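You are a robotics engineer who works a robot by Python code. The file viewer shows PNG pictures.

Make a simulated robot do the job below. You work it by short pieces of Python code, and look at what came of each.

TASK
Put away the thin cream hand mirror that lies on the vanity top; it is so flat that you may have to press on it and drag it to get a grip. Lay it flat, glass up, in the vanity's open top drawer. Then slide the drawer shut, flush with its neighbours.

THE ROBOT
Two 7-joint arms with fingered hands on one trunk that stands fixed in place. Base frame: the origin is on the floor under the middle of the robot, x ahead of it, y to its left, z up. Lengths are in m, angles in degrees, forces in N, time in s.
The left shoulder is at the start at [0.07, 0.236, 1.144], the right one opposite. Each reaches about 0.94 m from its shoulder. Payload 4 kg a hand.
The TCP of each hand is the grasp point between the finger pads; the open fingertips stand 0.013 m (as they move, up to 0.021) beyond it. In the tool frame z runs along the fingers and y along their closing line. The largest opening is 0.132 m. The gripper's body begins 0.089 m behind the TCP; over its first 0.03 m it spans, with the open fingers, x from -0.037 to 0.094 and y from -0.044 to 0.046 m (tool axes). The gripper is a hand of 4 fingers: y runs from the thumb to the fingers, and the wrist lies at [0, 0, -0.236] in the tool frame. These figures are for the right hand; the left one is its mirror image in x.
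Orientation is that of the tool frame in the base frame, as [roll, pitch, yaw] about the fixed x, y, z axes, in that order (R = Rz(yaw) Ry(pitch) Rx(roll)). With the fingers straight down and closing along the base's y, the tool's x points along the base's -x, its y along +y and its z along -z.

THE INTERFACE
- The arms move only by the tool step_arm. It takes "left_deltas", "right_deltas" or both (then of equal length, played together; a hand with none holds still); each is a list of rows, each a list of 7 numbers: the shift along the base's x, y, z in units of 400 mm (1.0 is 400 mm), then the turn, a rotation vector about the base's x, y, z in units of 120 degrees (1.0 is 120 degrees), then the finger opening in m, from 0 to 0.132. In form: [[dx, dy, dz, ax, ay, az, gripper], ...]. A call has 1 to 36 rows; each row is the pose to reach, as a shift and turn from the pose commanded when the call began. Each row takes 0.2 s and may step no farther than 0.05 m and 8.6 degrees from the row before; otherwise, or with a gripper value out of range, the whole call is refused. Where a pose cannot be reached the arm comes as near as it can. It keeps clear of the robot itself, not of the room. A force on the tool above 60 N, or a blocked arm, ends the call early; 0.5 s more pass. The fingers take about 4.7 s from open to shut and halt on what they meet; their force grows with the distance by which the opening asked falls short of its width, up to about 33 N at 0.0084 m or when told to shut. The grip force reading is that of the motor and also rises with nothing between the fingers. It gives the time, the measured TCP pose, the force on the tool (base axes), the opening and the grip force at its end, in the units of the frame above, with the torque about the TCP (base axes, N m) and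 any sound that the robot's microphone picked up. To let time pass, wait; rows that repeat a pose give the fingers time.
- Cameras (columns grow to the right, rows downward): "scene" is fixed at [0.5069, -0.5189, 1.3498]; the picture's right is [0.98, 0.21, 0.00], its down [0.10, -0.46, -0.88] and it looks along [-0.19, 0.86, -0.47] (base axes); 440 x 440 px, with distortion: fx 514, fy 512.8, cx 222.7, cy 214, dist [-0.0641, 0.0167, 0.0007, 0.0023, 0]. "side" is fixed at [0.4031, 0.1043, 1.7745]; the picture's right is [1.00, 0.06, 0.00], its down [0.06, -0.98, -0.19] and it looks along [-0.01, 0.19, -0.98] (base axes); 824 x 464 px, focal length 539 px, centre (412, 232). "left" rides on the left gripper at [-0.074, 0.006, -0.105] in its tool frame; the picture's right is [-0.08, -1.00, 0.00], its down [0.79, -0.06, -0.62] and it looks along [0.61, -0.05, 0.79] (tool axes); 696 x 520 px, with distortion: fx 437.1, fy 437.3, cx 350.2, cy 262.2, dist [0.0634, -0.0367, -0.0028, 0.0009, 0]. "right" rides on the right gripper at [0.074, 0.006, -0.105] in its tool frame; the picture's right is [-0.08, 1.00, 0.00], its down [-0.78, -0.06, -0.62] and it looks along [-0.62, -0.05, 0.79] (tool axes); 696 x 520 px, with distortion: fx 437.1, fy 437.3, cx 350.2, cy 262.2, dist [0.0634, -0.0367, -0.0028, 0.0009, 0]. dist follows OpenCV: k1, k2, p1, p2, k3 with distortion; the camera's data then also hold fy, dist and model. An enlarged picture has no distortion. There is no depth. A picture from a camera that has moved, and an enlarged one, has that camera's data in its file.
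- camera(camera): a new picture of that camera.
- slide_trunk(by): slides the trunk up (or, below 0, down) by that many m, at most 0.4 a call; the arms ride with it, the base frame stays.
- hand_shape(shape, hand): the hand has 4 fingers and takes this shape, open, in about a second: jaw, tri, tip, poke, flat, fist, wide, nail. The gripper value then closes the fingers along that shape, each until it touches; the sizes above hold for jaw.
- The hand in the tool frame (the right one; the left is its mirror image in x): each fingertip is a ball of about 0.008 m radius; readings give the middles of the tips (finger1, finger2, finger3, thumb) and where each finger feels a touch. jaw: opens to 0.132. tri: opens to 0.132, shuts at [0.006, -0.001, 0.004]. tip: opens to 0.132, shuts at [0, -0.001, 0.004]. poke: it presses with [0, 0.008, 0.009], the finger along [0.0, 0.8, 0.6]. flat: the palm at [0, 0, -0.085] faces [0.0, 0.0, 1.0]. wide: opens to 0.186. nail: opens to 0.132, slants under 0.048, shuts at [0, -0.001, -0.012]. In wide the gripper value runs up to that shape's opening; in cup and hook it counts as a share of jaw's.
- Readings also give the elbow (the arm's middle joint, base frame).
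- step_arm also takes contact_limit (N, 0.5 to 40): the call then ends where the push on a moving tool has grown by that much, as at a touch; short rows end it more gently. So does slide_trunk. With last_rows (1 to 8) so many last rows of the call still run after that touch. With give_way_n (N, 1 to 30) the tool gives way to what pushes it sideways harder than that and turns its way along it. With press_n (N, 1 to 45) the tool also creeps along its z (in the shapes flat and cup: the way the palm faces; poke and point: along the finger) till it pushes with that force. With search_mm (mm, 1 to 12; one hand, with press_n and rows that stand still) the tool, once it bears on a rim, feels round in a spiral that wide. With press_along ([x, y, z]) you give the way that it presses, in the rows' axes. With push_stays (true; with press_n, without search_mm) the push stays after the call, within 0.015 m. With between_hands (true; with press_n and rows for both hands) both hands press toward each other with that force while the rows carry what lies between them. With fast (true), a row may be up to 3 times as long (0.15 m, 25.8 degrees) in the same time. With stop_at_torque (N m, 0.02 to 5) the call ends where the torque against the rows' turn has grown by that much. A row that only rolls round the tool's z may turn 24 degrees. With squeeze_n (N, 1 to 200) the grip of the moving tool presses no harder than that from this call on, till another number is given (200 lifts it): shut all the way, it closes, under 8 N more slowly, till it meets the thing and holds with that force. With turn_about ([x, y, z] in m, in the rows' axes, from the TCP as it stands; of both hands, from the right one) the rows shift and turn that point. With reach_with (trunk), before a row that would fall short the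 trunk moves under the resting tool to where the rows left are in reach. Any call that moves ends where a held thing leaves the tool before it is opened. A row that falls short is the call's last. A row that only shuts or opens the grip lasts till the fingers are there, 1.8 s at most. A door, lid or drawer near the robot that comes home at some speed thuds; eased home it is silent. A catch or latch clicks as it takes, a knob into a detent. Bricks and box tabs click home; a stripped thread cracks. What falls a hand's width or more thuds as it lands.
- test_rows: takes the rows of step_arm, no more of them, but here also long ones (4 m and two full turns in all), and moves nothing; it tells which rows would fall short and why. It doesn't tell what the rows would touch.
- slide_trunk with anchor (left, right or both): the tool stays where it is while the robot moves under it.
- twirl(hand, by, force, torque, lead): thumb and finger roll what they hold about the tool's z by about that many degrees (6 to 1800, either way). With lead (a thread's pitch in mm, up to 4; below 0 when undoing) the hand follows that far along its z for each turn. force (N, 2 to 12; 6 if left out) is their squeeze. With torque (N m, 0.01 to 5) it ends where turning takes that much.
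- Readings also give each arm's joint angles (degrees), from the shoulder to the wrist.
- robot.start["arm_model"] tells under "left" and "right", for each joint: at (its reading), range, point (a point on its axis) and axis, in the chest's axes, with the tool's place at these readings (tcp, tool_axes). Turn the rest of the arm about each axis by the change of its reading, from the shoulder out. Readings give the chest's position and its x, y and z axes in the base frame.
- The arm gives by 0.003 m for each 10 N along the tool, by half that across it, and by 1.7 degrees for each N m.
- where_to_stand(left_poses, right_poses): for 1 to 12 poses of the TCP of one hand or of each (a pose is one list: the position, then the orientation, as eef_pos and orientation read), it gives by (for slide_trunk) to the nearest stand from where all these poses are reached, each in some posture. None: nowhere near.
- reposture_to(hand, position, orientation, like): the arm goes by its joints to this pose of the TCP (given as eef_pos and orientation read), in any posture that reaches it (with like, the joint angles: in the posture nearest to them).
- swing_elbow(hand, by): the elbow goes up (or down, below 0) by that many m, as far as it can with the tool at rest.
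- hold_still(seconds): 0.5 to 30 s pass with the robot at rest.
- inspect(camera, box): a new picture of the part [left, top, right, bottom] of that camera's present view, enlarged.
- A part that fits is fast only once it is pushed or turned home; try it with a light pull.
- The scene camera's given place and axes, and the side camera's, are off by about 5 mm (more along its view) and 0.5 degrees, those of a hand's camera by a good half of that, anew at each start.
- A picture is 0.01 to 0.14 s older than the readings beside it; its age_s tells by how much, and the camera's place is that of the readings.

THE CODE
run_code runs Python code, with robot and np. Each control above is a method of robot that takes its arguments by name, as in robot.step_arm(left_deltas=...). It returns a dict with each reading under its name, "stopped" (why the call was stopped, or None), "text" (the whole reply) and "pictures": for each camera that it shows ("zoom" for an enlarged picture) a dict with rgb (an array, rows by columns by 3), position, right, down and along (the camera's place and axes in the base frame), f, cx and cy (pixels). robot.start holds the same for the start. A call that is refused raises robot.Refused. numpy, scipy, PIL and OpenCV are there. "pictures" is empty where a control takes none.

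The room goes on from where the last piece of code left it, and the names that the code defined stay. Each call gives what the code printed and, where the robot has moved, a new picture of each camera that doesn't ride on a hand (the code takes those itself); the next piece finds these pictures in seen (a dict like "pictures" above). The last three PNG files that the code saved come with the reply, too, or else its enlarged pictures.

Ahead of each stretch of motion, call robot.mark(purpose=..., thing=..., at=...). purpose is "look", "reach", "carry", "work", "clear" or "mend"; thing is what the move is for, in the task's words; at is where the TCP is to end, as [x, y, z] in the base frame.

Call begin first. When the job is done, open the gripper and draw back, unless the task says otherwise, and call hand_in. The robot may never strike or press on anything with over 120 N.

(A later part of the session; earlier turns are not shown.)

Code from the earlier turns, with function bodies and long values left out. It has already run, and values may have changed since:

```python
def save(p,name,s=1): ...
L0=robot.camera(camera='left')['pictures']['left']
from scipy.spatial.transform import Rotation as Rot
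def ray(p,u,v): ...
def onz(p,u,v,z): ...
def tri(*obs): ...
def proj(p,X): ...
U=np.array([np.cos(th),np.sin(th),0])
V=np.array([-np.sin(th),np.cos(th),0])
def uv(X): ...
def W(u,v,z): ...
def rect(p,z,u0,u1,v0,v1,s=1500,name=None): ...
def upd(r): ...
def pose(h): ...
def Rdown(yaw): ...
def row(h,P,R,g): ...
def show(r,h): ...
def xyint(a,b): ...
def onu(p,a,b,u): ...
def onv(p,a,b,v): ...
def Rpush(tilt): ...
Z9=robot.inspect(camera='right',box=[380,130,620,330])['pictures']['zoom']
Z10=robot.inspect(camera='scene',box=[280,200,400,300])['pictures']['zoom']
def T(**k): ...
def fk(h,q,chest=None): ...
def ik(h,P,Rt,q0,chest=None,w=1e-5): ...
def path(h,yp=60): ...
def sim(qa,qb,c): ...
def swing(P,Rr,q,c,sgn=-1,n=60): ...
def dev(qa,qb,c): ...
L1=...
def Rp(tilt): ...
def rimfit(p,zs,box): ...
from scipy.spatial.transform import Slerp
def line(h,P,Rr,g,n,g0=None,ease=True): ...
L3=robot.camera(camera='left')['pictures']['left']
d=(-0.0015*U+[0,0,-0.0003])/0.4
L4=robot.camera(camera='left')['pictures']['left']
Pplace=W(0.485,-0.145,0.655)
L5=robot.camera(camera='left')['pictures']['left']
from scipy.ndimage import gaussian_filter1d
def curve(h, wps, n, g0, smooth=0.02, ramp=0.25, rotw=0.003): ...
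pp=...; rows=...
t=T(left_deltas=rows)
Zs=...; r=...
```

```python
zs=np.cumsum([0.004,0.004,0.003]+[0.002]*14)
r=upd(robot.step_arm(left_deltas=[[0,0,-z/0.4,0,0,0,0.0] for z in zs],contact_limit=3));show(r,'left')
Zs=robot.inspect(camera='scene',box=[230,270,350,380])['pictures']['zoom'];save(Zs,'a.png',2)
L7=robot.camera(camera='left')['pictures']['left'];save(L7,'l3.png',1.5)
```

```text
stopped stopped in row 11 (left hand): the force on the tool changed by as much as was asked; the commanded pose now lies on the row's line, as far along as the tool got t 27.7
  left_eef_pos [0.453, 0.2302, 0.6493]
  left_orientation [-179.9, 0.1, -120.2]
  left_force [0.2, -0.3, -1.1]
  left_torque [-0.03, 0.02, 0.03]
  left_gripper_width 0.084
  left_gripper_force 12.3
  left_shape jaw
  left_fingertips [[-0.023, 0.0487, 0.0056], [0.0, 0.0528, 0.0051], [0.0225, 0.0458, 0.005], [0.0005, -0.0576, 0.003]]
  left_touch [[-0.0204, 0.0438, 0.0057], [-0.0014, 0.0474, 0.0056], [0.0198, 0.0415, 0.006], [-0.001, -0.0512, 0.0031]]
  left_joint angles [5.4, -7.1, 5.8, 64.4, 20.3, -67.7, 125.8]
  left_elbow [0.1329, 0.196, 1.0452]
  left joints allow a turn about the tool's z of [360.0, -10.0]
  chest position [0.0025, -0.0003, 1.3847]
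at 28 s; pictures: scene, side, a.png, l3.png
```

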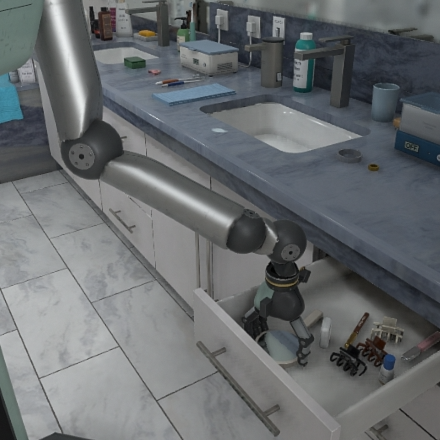

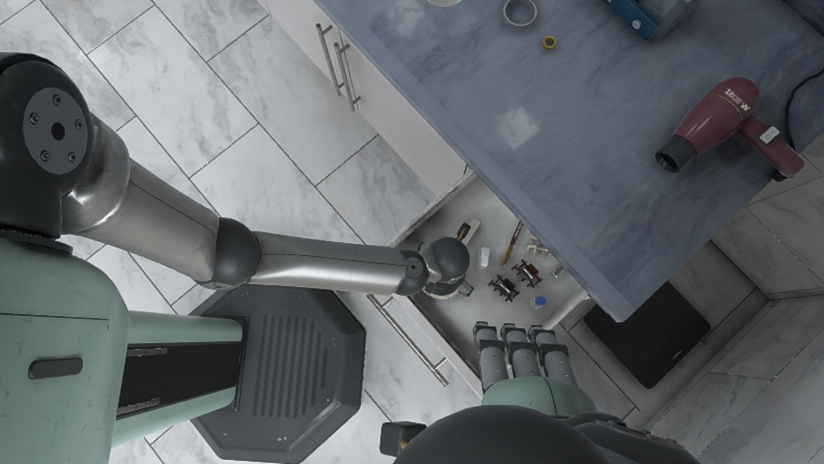

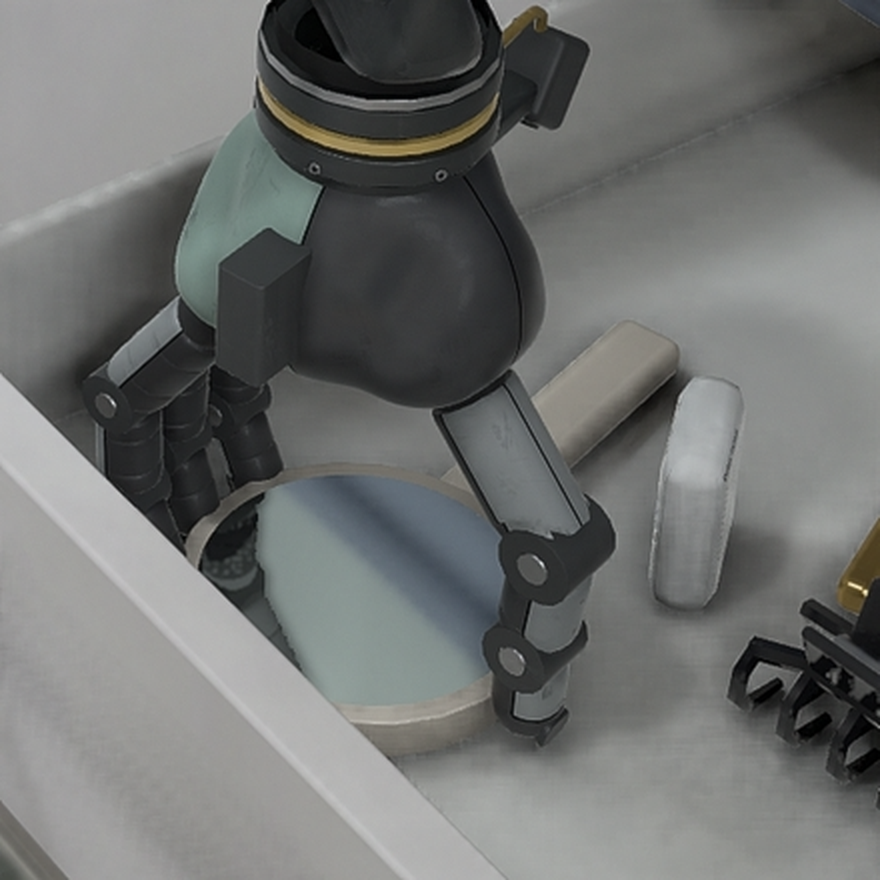

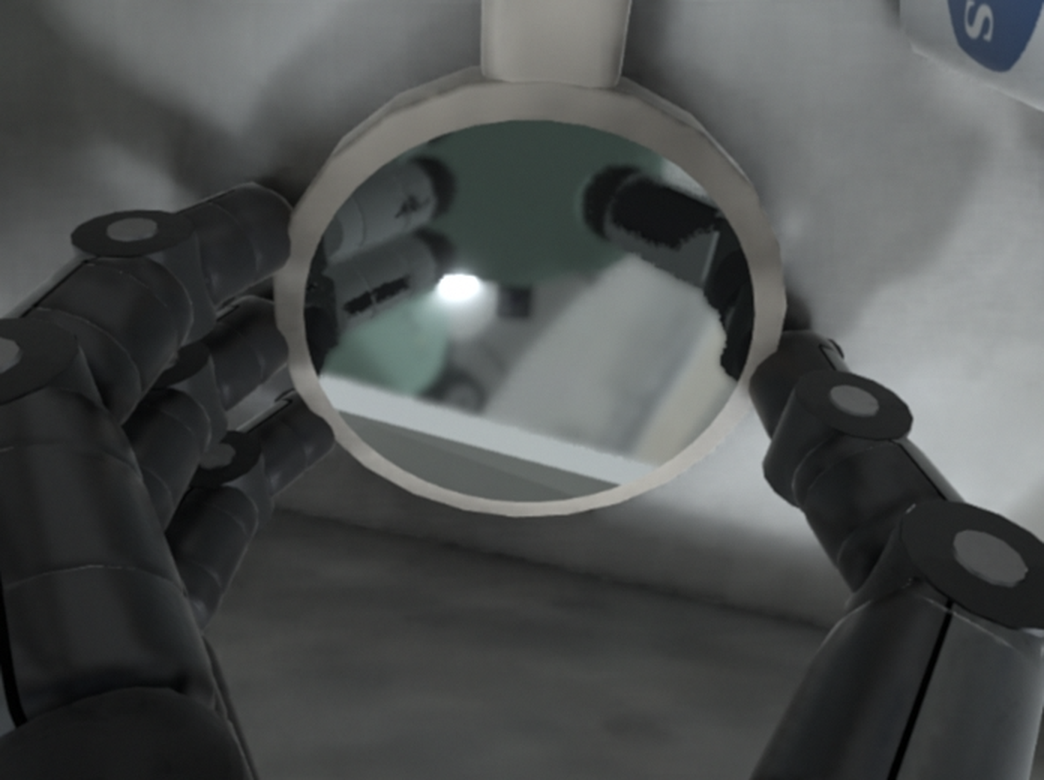

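```python
TIP=np.array([0,0.066,0.005])
def tcp_for_tip(u,v,z,tilt): return W(u,v,z)-Rp(tilt).apply(TIP)
hp=np.array([[x,y,z] for x in(-0.023,0,0.023) for y,z in((0.066,0.005),(0.07,-0.02),(0.068,-0.045),(0.035,-0.085))]+[[0,-y,z] for y,z in((0.067,0.005),(0.071,-0.02),(0.069,-0.045),(0.035,-0.085))]+[[-0.085,0.006,-0.105],[0.055,0,-0.1]])
boxes=dict(front=([0.384,-0.40,0.60],[0.402,0,0.735]),inner=([0.40,-0.37,0.62],[0.414,-0.03,0.712]),bar=([0.343,-0.322,0.662],[0.356,-0.08,0.678]),side=([0.4,-0.04,0.62],[0.8,-0.028,0.712]),floss=([0.555,-0.2,0.63],[0.6,-0.16,0.695]),counter=([0.64,-0.42,0.82],[1.2,2,0.856]),apron=([0.655,-0.4,0.755],[1.2,2,0.83]))
def clear(h,rows,names):
    p0,r0=pose(h);res={n:9 for n in names}
    for w in rows:
        X=p0+0.4*np.array(w[:3])+(Rot.from_rotvec(np.array(w[3:6])*120,degrees=True)*r0).apply(hp)
        Q=np.c_[X@U,X@V,X[:,2]]
        for n in names:
            lo,hi=boxes[n];res[n]=min(res[n],float(np.linalg.norm(Q-np.clip(Q,lo,hi),axis=1).min()-0.01))
    return {k:round(v,3) for k,v in res.items()}
g=0.114
for vv,tl in ((-0.19,45),(-0.17,45),(-0.17,35)):
    wps=[(W(0.485,-0.15,0.745),Rdown(60),g),(W(0.46,-0.15,0.782),Rdown(42),g),(W(0.30,vv,0.765),Rot.from_rotvec(-V*np.radians(tl*0.55))*Rdown(-28),g),(tcp_for_tip(0.358,vv,0.707,tl),Rp(tl),g)]
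    rows,pp=curve('left',wps,26,g,smooth=0.025,ramp=0.2,rotw=0.004)
    rv=Rot.from_rotvec(np.array(rows)[:,3:6]*120,degrees=True)
    print(vv,tl,np.degrees((rv[1:]*rv[:-1].inv()).magnitude()).max().round(1),np.linalg.norm(np.diff(pp,axis=0),axis=1).max().round(3),clear('left',rows,boxes))
    end=[row('left',tcp_for_tip(0.695,vv,0.707,tl),Rp(tl),g)]
    print(T(left_deltas=rows+end),clear('left',end,['counter','apron']))
```

```text
-0.19 45 7.0 0.026 {'front': 0.012, 'inner': 0.02, 'bar': 0.019, 'side': 0.027, 'floss': 0.044, 'counter': 0.065, 'apron': 0.08}
every row is in reach {'counter': 0.066, 'apron': 0.001}
-0.17 45 7.1 0.026 {'front': 0.012, 'inner': 0.02, 'bar': 0.019, 'side': 0.027, 'floss': 0.044, 'counter': 0.065, 'apron': 0.08}
every row is in reach {'counter': 0.066, 'apron': 0.001}
-0.17 35 6.8 0.026 {'front': 0.011, 'inner': 0.02, 'bar': 0.019, 'side': 0.027, 'floss': 0.044, 'counter': 0.065, 'apron': 0.08}
every row is in reach {'counter': 0.051, 'apron': -0.004}
at 28 s; pictures: scene, side
```

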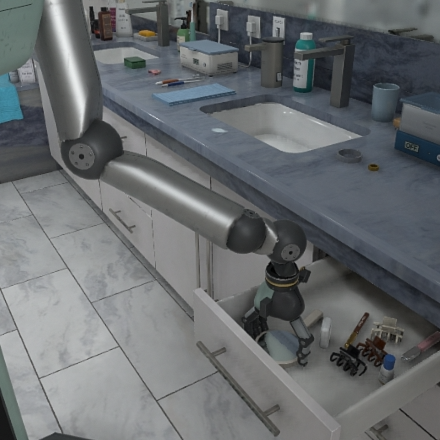

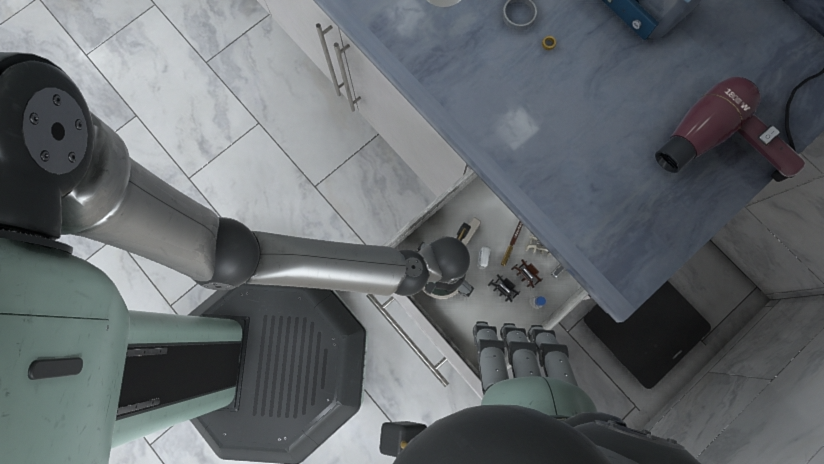

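```python
def uzint(a,b):
    (o1,d1),(o2,d2)=ray(*a),ray(*b)
    f=lambda x:np.array([x@U,x[2]])
    t=np.linalg.solve(np.array([f(d1),-f(d2)]).T,f(o2-o1));return uv(o1+t[0]*d1),uv(o2+t[1]*d2)
print('apron bottom',uzint((Z9,430/1.5,533/1.5),(Z10,560/2,607/2)))
print('apron corner if v=-0.4',onv(Z9,430/1.5,533/1.5,-0.40),'counter low corner',onu(Z9,413/1.5,655/1.5,0.638))
for u in (0.65,0.66,0.67,0.68,0.69): print(u,onu(Z9,430/1.5,533/1.5,u),onu(Z10,560/2,607/2,u),'lower front edge',onu(Z9,500/1.5,430/1.5,u))
for vv,tl in ((-0.18,50),(-0.18,55)):
    wps=[(W(0.485,-0.15,0.745),Rdown(60),g),(W(0.46,-0.15,0.785),Rdown(42),g),(W(0.30,vv,0.765),Rot.from_rotvec(-V*np.radians(tl*0.55))*Rdown(-28),g),(tcp_for_tip(0.358,vv,0.704,tl),Rp(tl),g)]
    rows,pp=curve('left',wps,25,g,smooth=0.025,ramp=0.2,rotw=0.004)
    rv=Rot.from_rotvec(np.array(rows)[:,3:6]*120,degrees=True)
    print(vv,tl,np.degrees((rv[1:]*rv[:-1].inv()).magnitude()).max().round(1),clear('left',rows,boxes))
    end=[row('left',tcp_for_tip(0.685,vv,0.702,tl),Rp(tl),g)]
    print(T(left_deltas=rows+end),clear('left',end,['counter','apron']))
```

```text
apron bottom (array([ 0.6428, -0.4004,  0.7892]), array([ 0.6428, -0.1796,  0.7892]))
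apron corner if v=-0.4 [ 0.642  -0.4     0.7902] counter low corner [ 0.638  -0.4151  0.8342]
0.65 [ 0.65   -0.4036  0.7803] [ 0.65   -0.1735  0.783 ] lower front edge [ 0.65   -0.371   0.7605]
0.66 [ 0.66   -0.4082  0.7678] [ 0.66   -0.165   0.7742] lower front edge [ 0.66   -0.3746  0.7474]
0.67 [ 0.67   -0.4127  0.7553] [ 0.67   -0.1565  0.7655] lower front edge [ 0.67   -0.3781  0.7343]
0.68 [ 0.68   -0.4173  0.7429] [ 0.68   -0.148   0.7567] lower front edge [ 0.68   -0.3817  0.7212]
0.69 [ 0.69   -0.4218  0.7304] [ 0.69   -0.1395  0.748 ] lower front edge [ 0.69   -0.3852  0.7081]
-0.18 50 7.5 {'front': 0.012, 'inner': 0.02, 'bar': 0.016, 'side': 0.027, 'floss': 0.044, 'counter': 0.066, 'apron': 0.08}
every row is in reach {'counter': 0.074, 'apron': 0.011}
-0.18 55 7.6 {'front': 0.013, 'inner': 0.02, 'bar': 0.016, 'side': 0.027, 'floss': 0.044, 'counter': 0.066, 'apron': 0.08}
every row is in reach {'counter': 0.078, 'apron': 0.015}
at 28 s; pictures: scene, side
```

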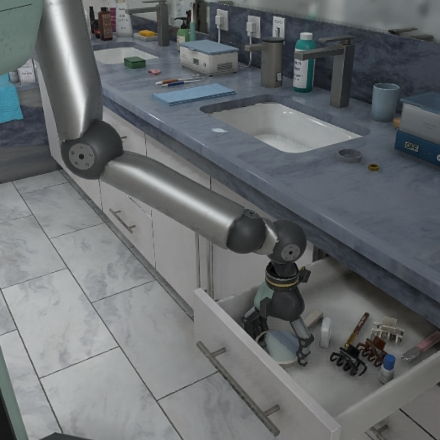

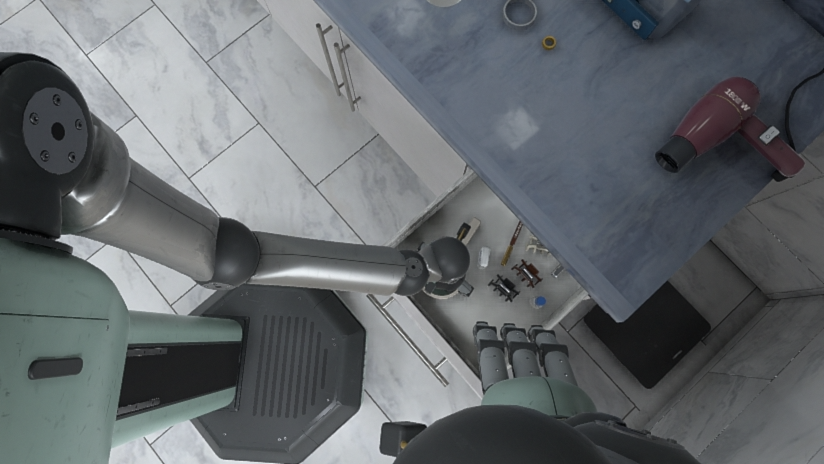

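```python
robot.mark(purpose='clear',thing='hand mirror',at=W(0.485,-0.15,0.65).round(3).tolist())
r=upd(robot.step_arm(left_deltas=[[0,0,0,0,0,0,g]]));show(r,'left')
vv,tl=-0.18,50
if r['left_gripper_width']>0.108 and not r.get('left_touch'):
    Pp=tcp_for_tip(0.36,vv,0.706,tl)
    wps=[(W(0.485,-0.15,0.745),Rdown(60),g),(W(0.46,-0.15,0.785),Rdown(42),g),(W(0.30,vv,0.765),Rot.from_rotvec(-V*np.radians(tl*0.55))*Rdown(-28),g),(Pp,Rp(tl),g)]
    rows,pp=curve('left',wps,25,g,smooth=0.025,ramp=0.2,rotw=0.004)
    print(clear('left',rows,boxes))
    robot.mark(purpose='reach',thing='top drawer',at=Pp.round(3).tolist())
    r=upd(robot.step_arm(left_deltas=rows));show(r,'left')
Zs=robot.inspect(camera='scene',box=[130,200,400,440])['pictures']['zoom'];save(Zs,'a.png',2)
Zd=robot.inspect(camera='side',box=[330,160,630,400])['pictures']['zoom'];save(Zd,'b.png',1.5)
L8=robot.camera(camera='left')['pictures']['left'];save(L8,'l3.png',1.5)
```

```text
stopped None t 29.3
  left_eef_pos [0.4529, 0.2303, 0.6496]
  left_orientation [-179.8, 0.1, -120.2]
  left_force [-0.6, -0.4, 0.2]
  left_mean force [-0.03, 0.05, -0.29]
  left_torque [0.0, 0.02, 0.02]
  left_gripper_width 0.1133
  left_gripper_force 0.0
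  left_shape jaw
  left_fingertips [[-0.0232, 0.065, 0.0043], [0.0003, 0.0651, 0.0057], [0.0225, 0.0646, 0.0047], [-0.0005, -0.0669, 0.0027]]
  left_joint angles [5.4, -7.1, 5.8, 64.5, 20.3, -67.7, 125.8]
  left_elbow [0.1346, 0.1936, 1.0407]
  left joints allow a turn about the tool's z of [360.0, -10.0]
  chest position [0.0024, -0.0003, 1.3848]
{'front': 0.011, 'inner': 0.02, 'bar': 0.018, 'side': 0.027, 'floss': 0.044, 'counter': 0.066, 'apron': 0.08}
stopped None t 35.2
  left_eef_pos [0.351, 0.091, 0.6593]
  left_orientation [129.9, -0.1, 134.2]
  left_force [-0.3, -0.6, -0.1]
  left_torque [-0.01, -0.01, -0.01]
  left_gripper_width 0.1145
  left_gripper_force 0.1
  left_shape jaw
  left_fingertips [[-0.0232, 0.065, 0.0043], [0.0003, 0.0651, 0.0057], [0.0225, 0.0646, 0.0047], [-0.0002, -0.0656, 0.0048]]
  left_joint angles [25.1, 1.7, -113.7, 55.6, 12.2, -89.6, 138.2]
  left_elbow [0.2057, 0.2187, 1.0629]
  left joints allow a turn about the tool's z of [130.0, -80.0]
  chest position [0.0027, 0.0002, 1.3849]
at 35 s; pictures: scene, side, a.png, b.png, l3.png
```

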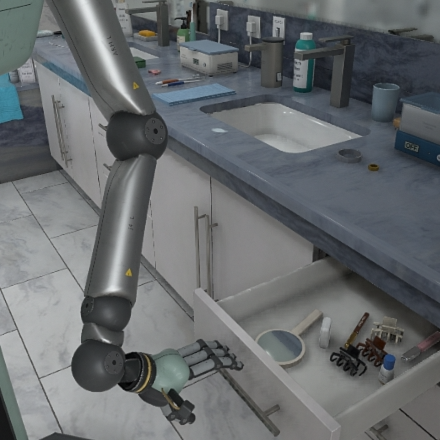

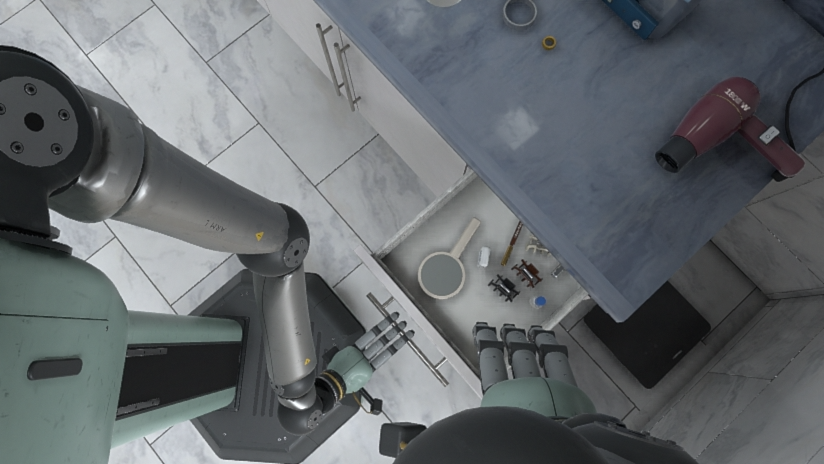

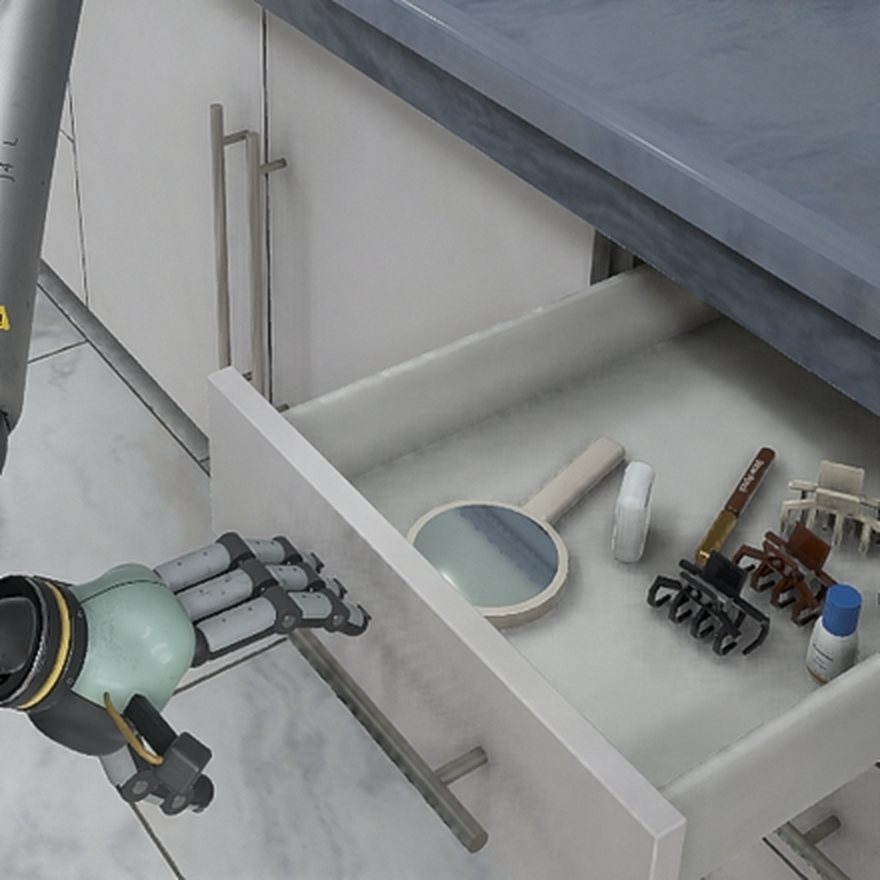

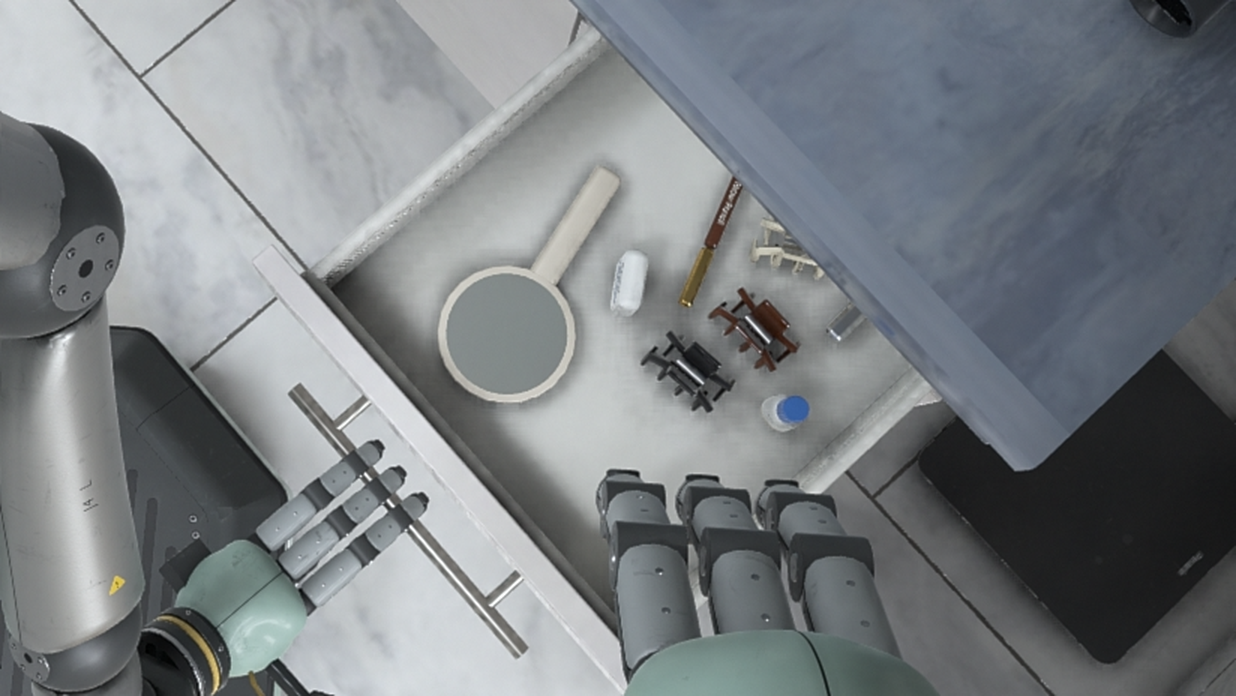

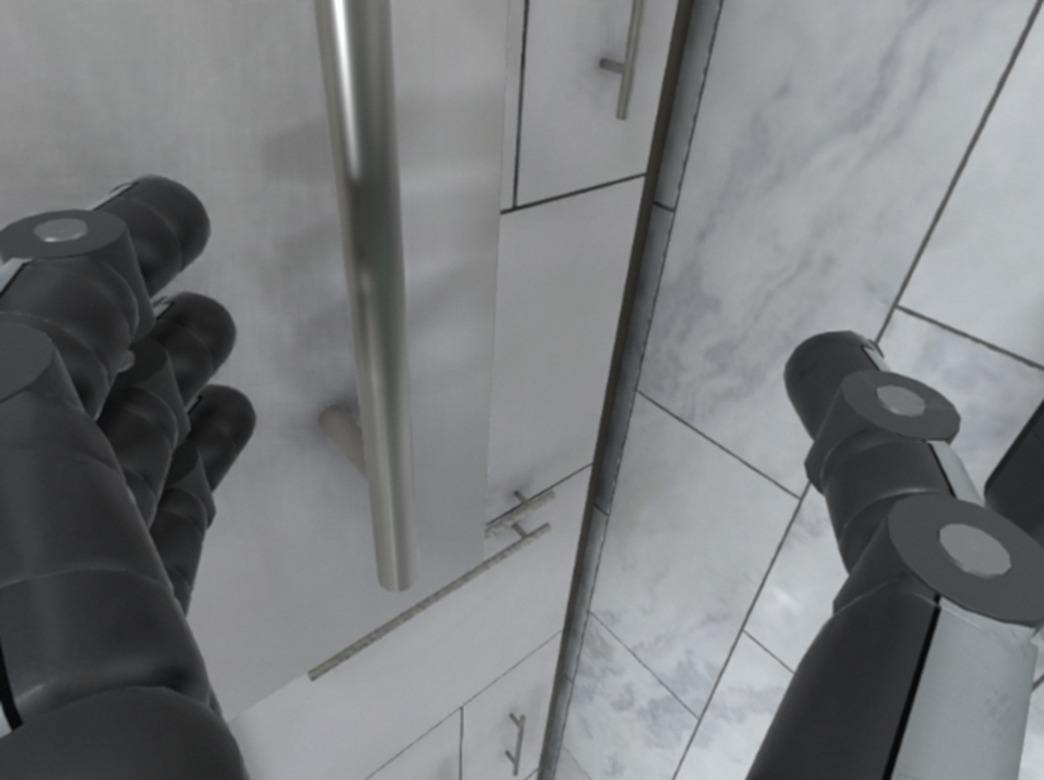

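```python
st=[0.005]*5+[0.006,0.007,0.008,0.009,0.010]+[0.011]*16+[0.010,0.008,0.007,0.005,0.004]
d=np.cumsum(st);print(len(d),d[-1])
rows=[[*(U*x/0.4),0,0,0,g] for x in d]
t=T(left_deltas=rows+[[*(U*0.335/0.4),0,0,0,g]]);print(t)
if 'every row' in t:
    robot.mark(purpose='work',thing='top drawer',at=tcp_for_tip(0.682,vv,0.706,tl).round(3).tolist())
    r=upd(robot.step_arm(left_deltas=rows));show(r,'left');print([l for l in r['text'].split('\n') if 'sound' in l or 'heard' in l])
    p,Rr=pose('left');print(uv(p+Rr.apply(TIP)))
    Zs=robot.inspect(camera='scene',box=[240,200,440,420])['pictures']['zoom'];save(Zs,'a.png',2)
    L9=robot.camera(camera='left')['pictures']['left'];save(L9,'l3.png',1.5)
```

```text
31 0.2750000000000001
every row is in reach
stopped None t 41.9
  left_eef_pos [0.5476, 0.2799, 0.6581]
  left_orientation [129.7, 0.0, 134.2]
  left_force [-1.6, -2.0, -0.3]
  left_torque [0.12, -0.12, 0.09]
  left_gripper_width 0.1137
  left_gripper_force 0.0
  left_shape jaw
  left_fingertips [[-0.0232, 0.065, 0.0043], [0.0003, 0.0651, 0.0057], [0.0225, 0.0646, 0.0047], [0.0001, -0.0668, 0.004]]
  left_touch [None, None, [0.0267, 0.0696, 0.0131], None]
  left_joint angles [35.6, 15.6, -102.3, 45.2, 1.5, -62.7, 135.0]
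  left_elbow [0.2642, 0.2969, 1.1008]
  left joints allow a turn about the tool's z of [360.0, -130.0]
  chest position [0.0029, 0.0004, 1.3847]
[]
[ 0.6337 -0.1811  0.7057]
at 42 s; pictures: scene, side, a.png, l3.png
```

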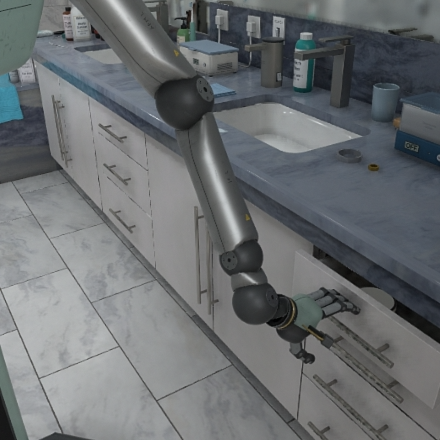

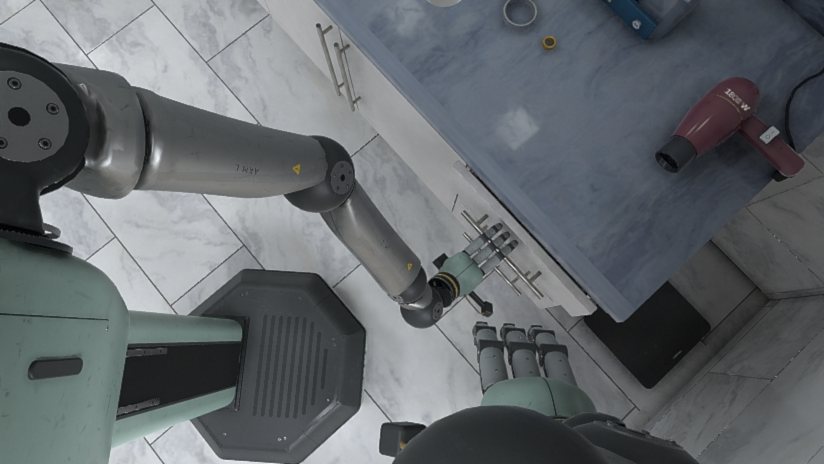

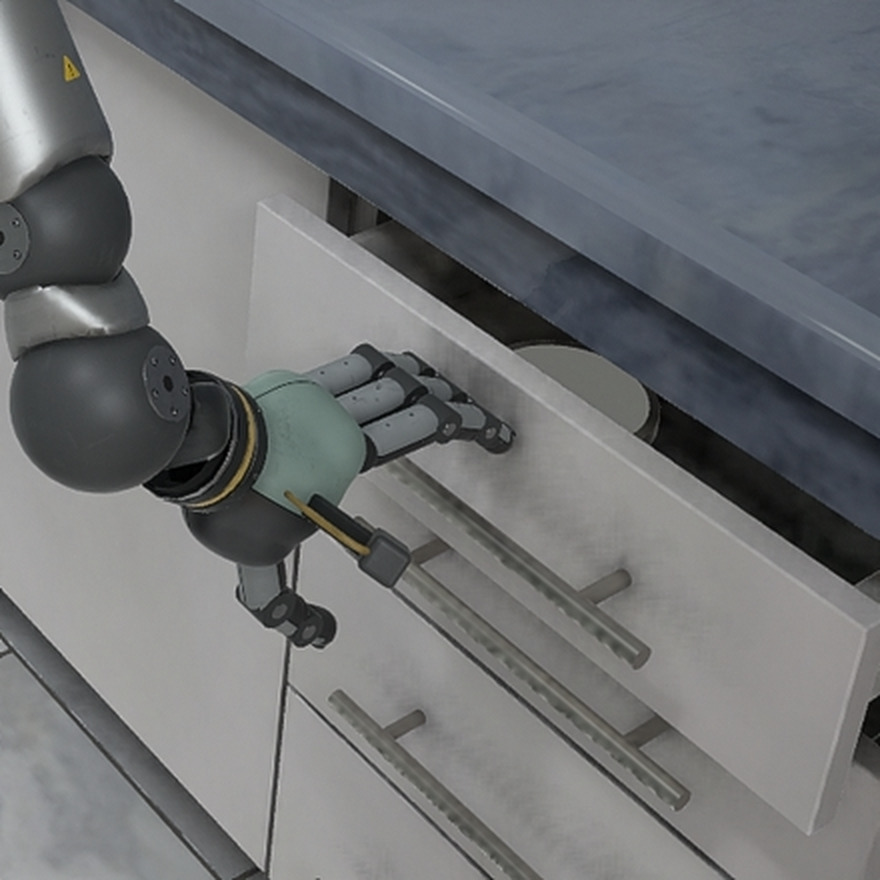

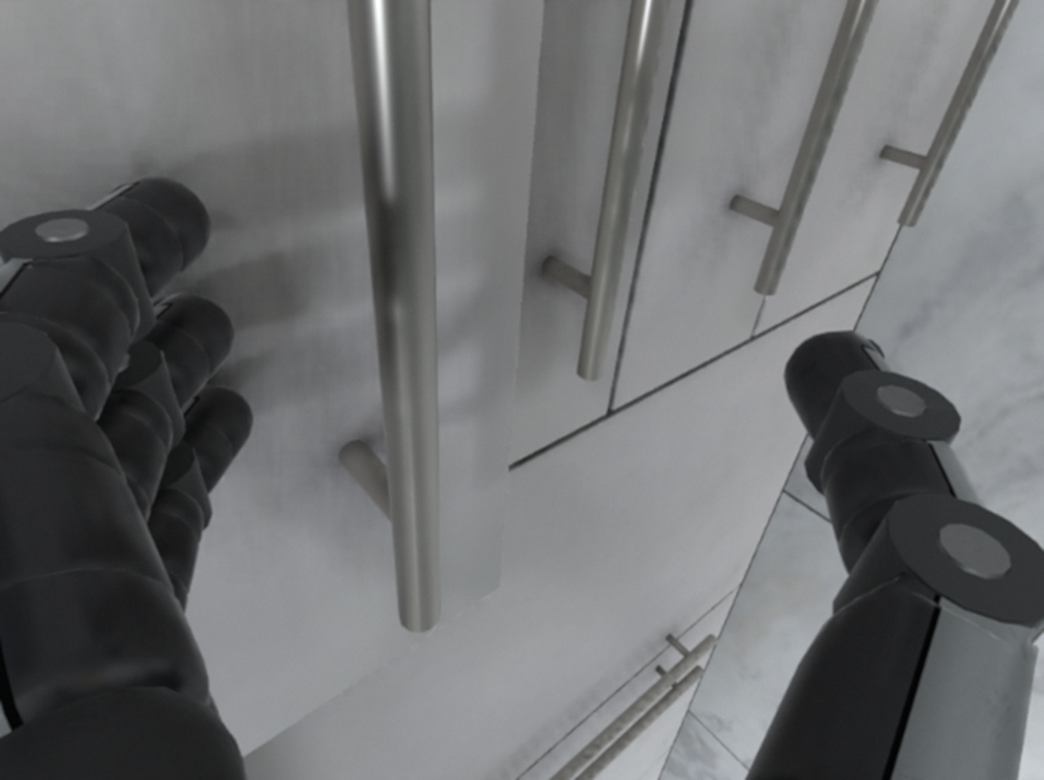

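```python
print('top bar end',onv(Zs,642/2,658/2,-0.32),'2nd bar end',onv(Zs,682/2,802/2,-0.32))
d=np.cumsum([0.003]+[0.0045]*8+[0.003]+[0.002]*12)
r=upd(robot.step_arm(left_deltas=[[*(U*x/0.4),0,0,0,g] for x in d],contact_limit=8));print(r['text'])
p,Rr=pose('left');print(uv(p+Rr.apply(TIP)))
Zs=robot.inspect(camera='scene',box=[240,200,440,420])['pictures']['zoom'];save(Zs,'a.png',2)
L10=robot.camera(camera='left')['pictures']['left'];save(L10,'l3.png',1.5)
```

```text
top bar end [ 0.608  -0.32    0.6851] 2nd bar end [ 0.6648 -0.32    0.5595]
time: 46.7
left_eef_pos: [0.5904, 0.3211, 0.6579]
left_orientation: [129.4, -0.1, 134.5]
left_force: [-2.1, -1.5, 0.7]
left_torque: [0.1, -0.08, 0.04]
left_gripper_width: 0.114
left_gripper_force: 0.1
left_shape: jaw
left_fingertips: [[-0.0232, 0.065, 0.0043], [0.0003, 0.0651, 0.0057], [0.0231, 0.0654, 0.0062], [0.0001, -0.0668, 0.004]]
left_touch: [-, -, [0.0256, 0.0698, 0.0128], -]
left_joint angles: [36.5, 12.2, -99.4, 31.2, 0.8, -52.2, 132.5]
left_elbow: [0.271, 0.2794, 1.1016]
right_eef_pos: [0.4849, 0.0361, 1.321]
right_orientation: [-180.0, -0.1, -180.0]
right_force: [0.5, 0.4, 0.0]
right_torque: [-0.01, -0.02, -0.04]
right_gripper_width: 0.1317
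right_gripper_force: 0.1
right_shape: jaw
right_fingertips: [[0.023, 0.0732, 0.006], [0.0004, 0.0736, 0.0046], [-0.0225, 0.0743, 0.0046], [0.0002, -0.0747, 0.003]]
right_joint angles: [132.7, 2.2, -104.0, 83.9, -83.7, 43.6, 78.7]
right_elbow: [0.3307, -0.2179, 1.6176]
left joints allow a turn about the tool's z of: [360.0, -100.0]
trunk travel left (down, up): [-0.863, 0.077]
chest position: [0.0029, 0.0004, 1.3847]
chest axes: [[1.0, 0.0, -0.0015], [0.0, 1.0, -0.0002], [0.0015, 0.0002, 1.0]]
heard: click
stopped in row 22 (left hand): the force on the tool changed by as much as was asked; the commanded pose now lies on the row's line, as far along as the tool got
[ 0.6929 -0.1813  0.7057]
at 47 s; pictures: scene, side, a.png, l3.png
```

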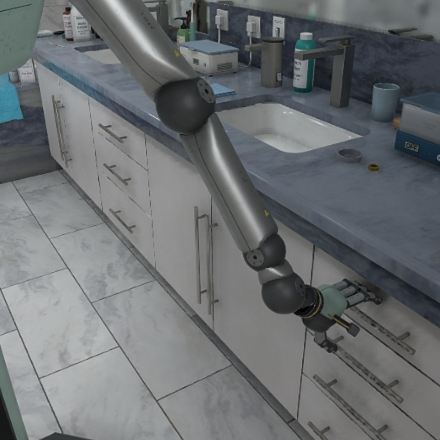

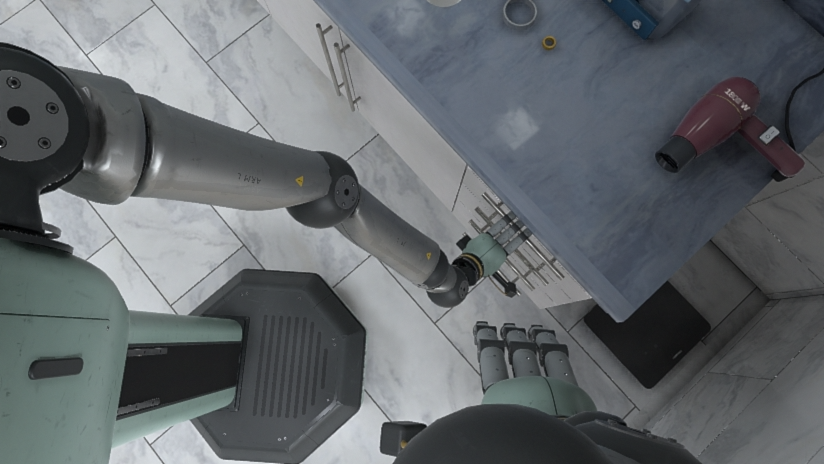

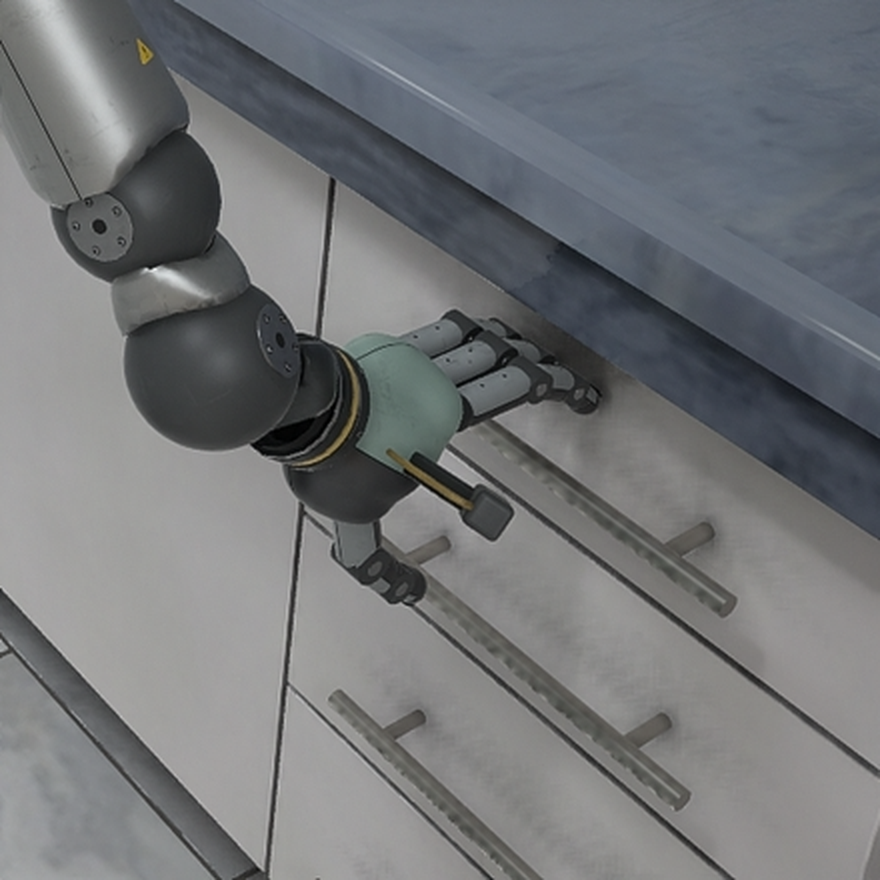

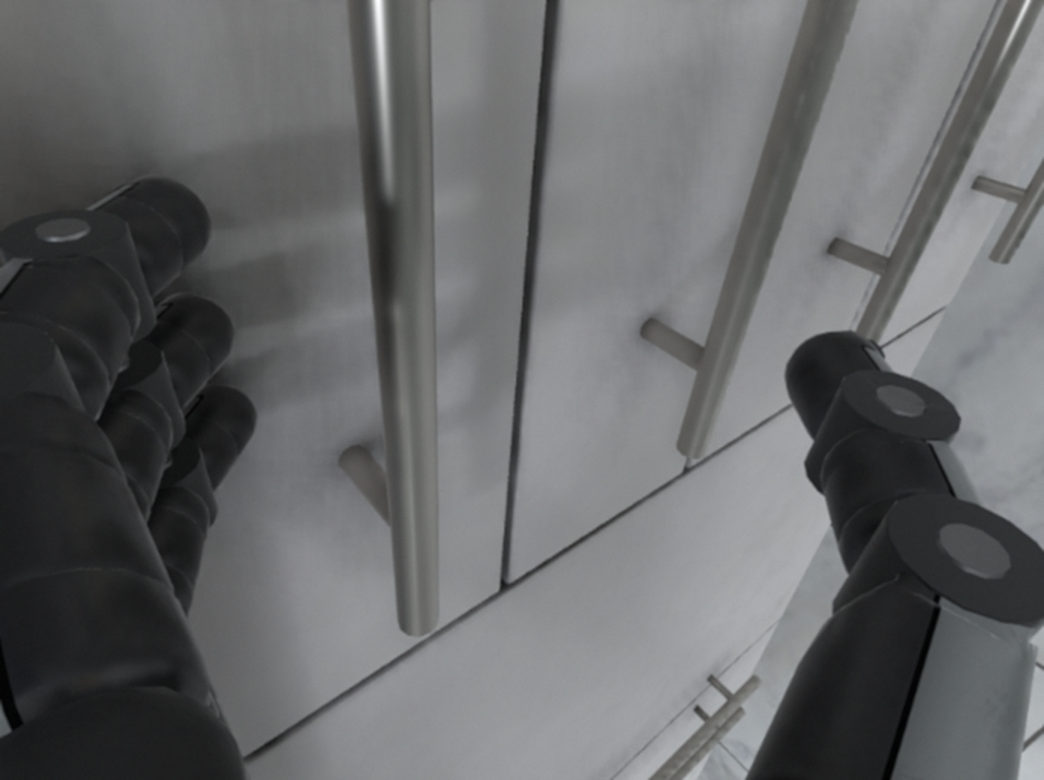

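```python
p,Rr=pose('left');Pe=p-0.17*U+[0,0,0.04]
robot.mark(purpose='clear',thing='top drawer',at=Pe.round(3).tolist())
rows,pp=curve('left',[(p-0.07*U,Rr,g),(Pe,Rr,0.132)],9,g,ramp=0.35)
r=upd(robot.step_arm(left_deltas=rows));show(r,'left');print(r.get('heard'))
Zs=robot.inspect(camera='scene',box=[240,200,440,420])['pictures']['zoom'];save(Zs,'a.png',2)
Zd=robot.inspect(camera='side',box=[420,150,630,330])['pictures']['zoom'];save(Zd,'b.png',1.5)
L11=robot.camera(camera='left')['pictures']['left'];save(L11,'l3.png',1.5)
print('top bar end',onv(Zs,728/2,606/2,-0.32),'2nd bar end',onv(Zs,682/2,802/2,-0.32))
```

```text
stopped None t 49.0
  left_eef_pos [0.468, 0.2045, 0.6966]
  left_orientation [130.1, 0.0, 134.6]
  left_force [0.0, -0.3, 0.6]
  left_torque [0.02, 0.04, -0.03]
  left_gripper_width 0.132
  left_gripper_force 0.1
  left_shape jaw
  left_fingertips [[-0.0228, 0.0739, 0.005], [0.0, 0.0738, 0.005], [0.023, 0.0741, 0.0044], [-0.0002, -0.0761, 0.0041]]
  left_joint angles [34.3, 19.0, -105.6, 68.2, 10.2, -82.5, 130.6]
  left_elbow [0.2514, 0.3179, 1.0979]
  left joints allow a turn about the tool's z of [360.0, -140.0]
  chest position [0.0029, 0.0005, 1.3847]
None
top bar end [ 0.6644 -0.32    0.6875] 2nd bar end [ 0.6648 -0.32    0.5595]
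at 49 s; pictures: scene, side, a.png, b.png, l3.png
```

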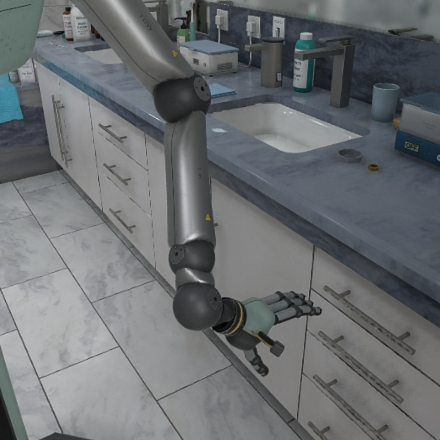

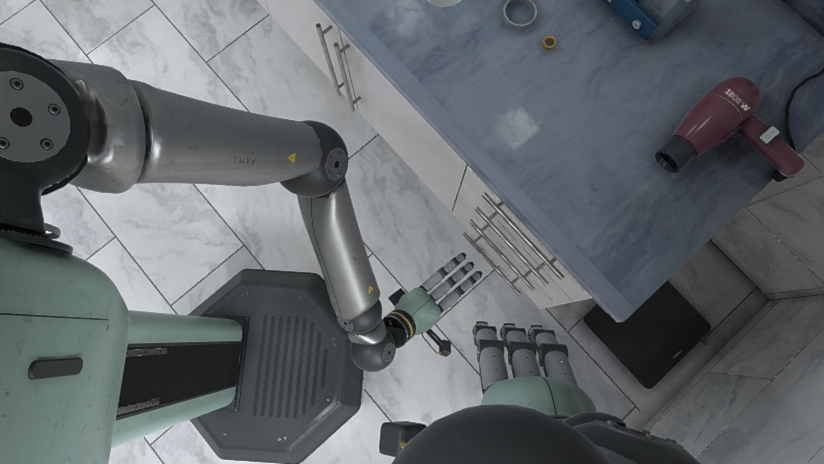

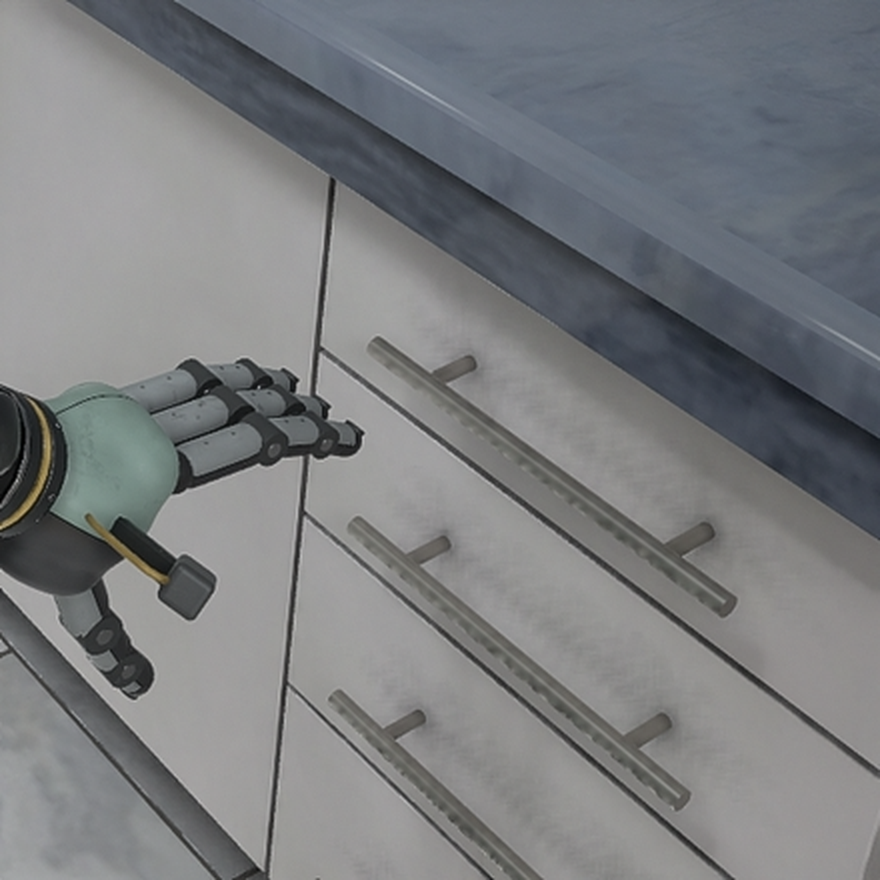

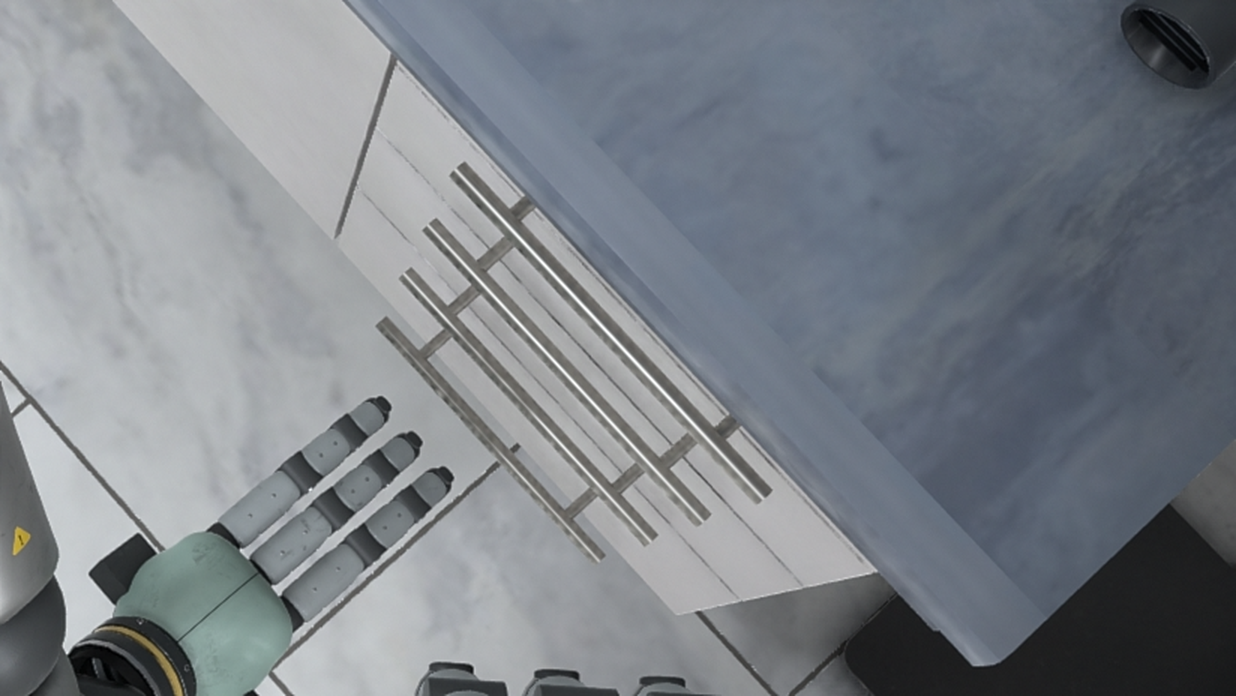

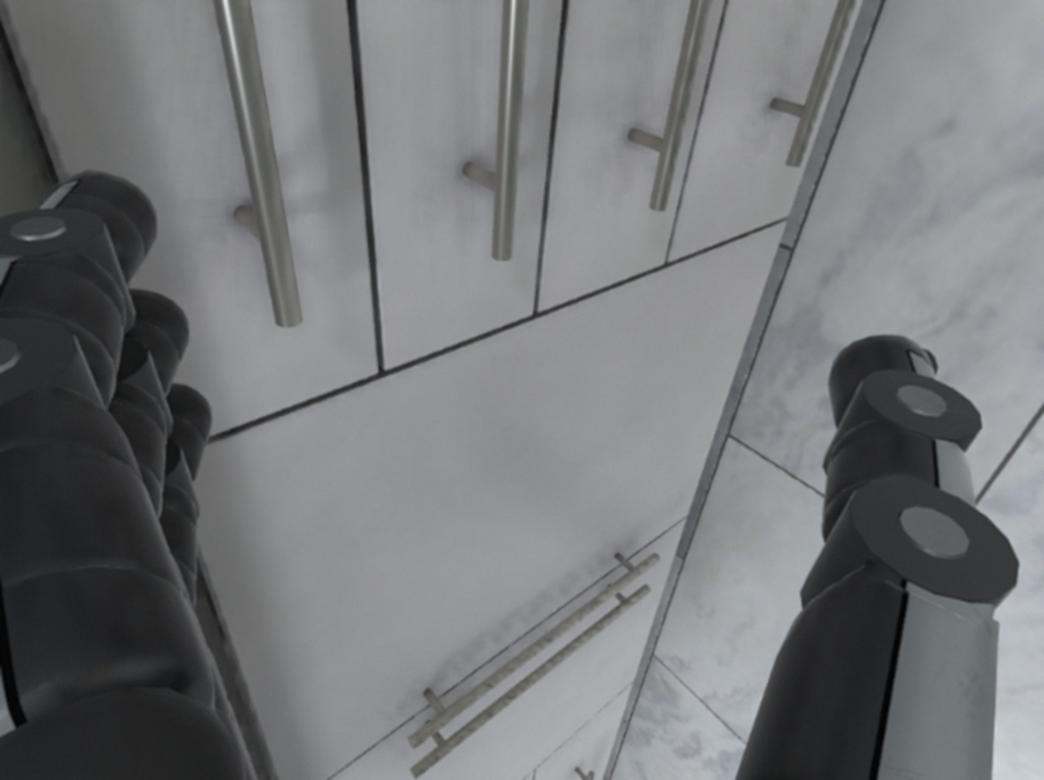

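Request:
hand_in()

```text
Handed in.
```

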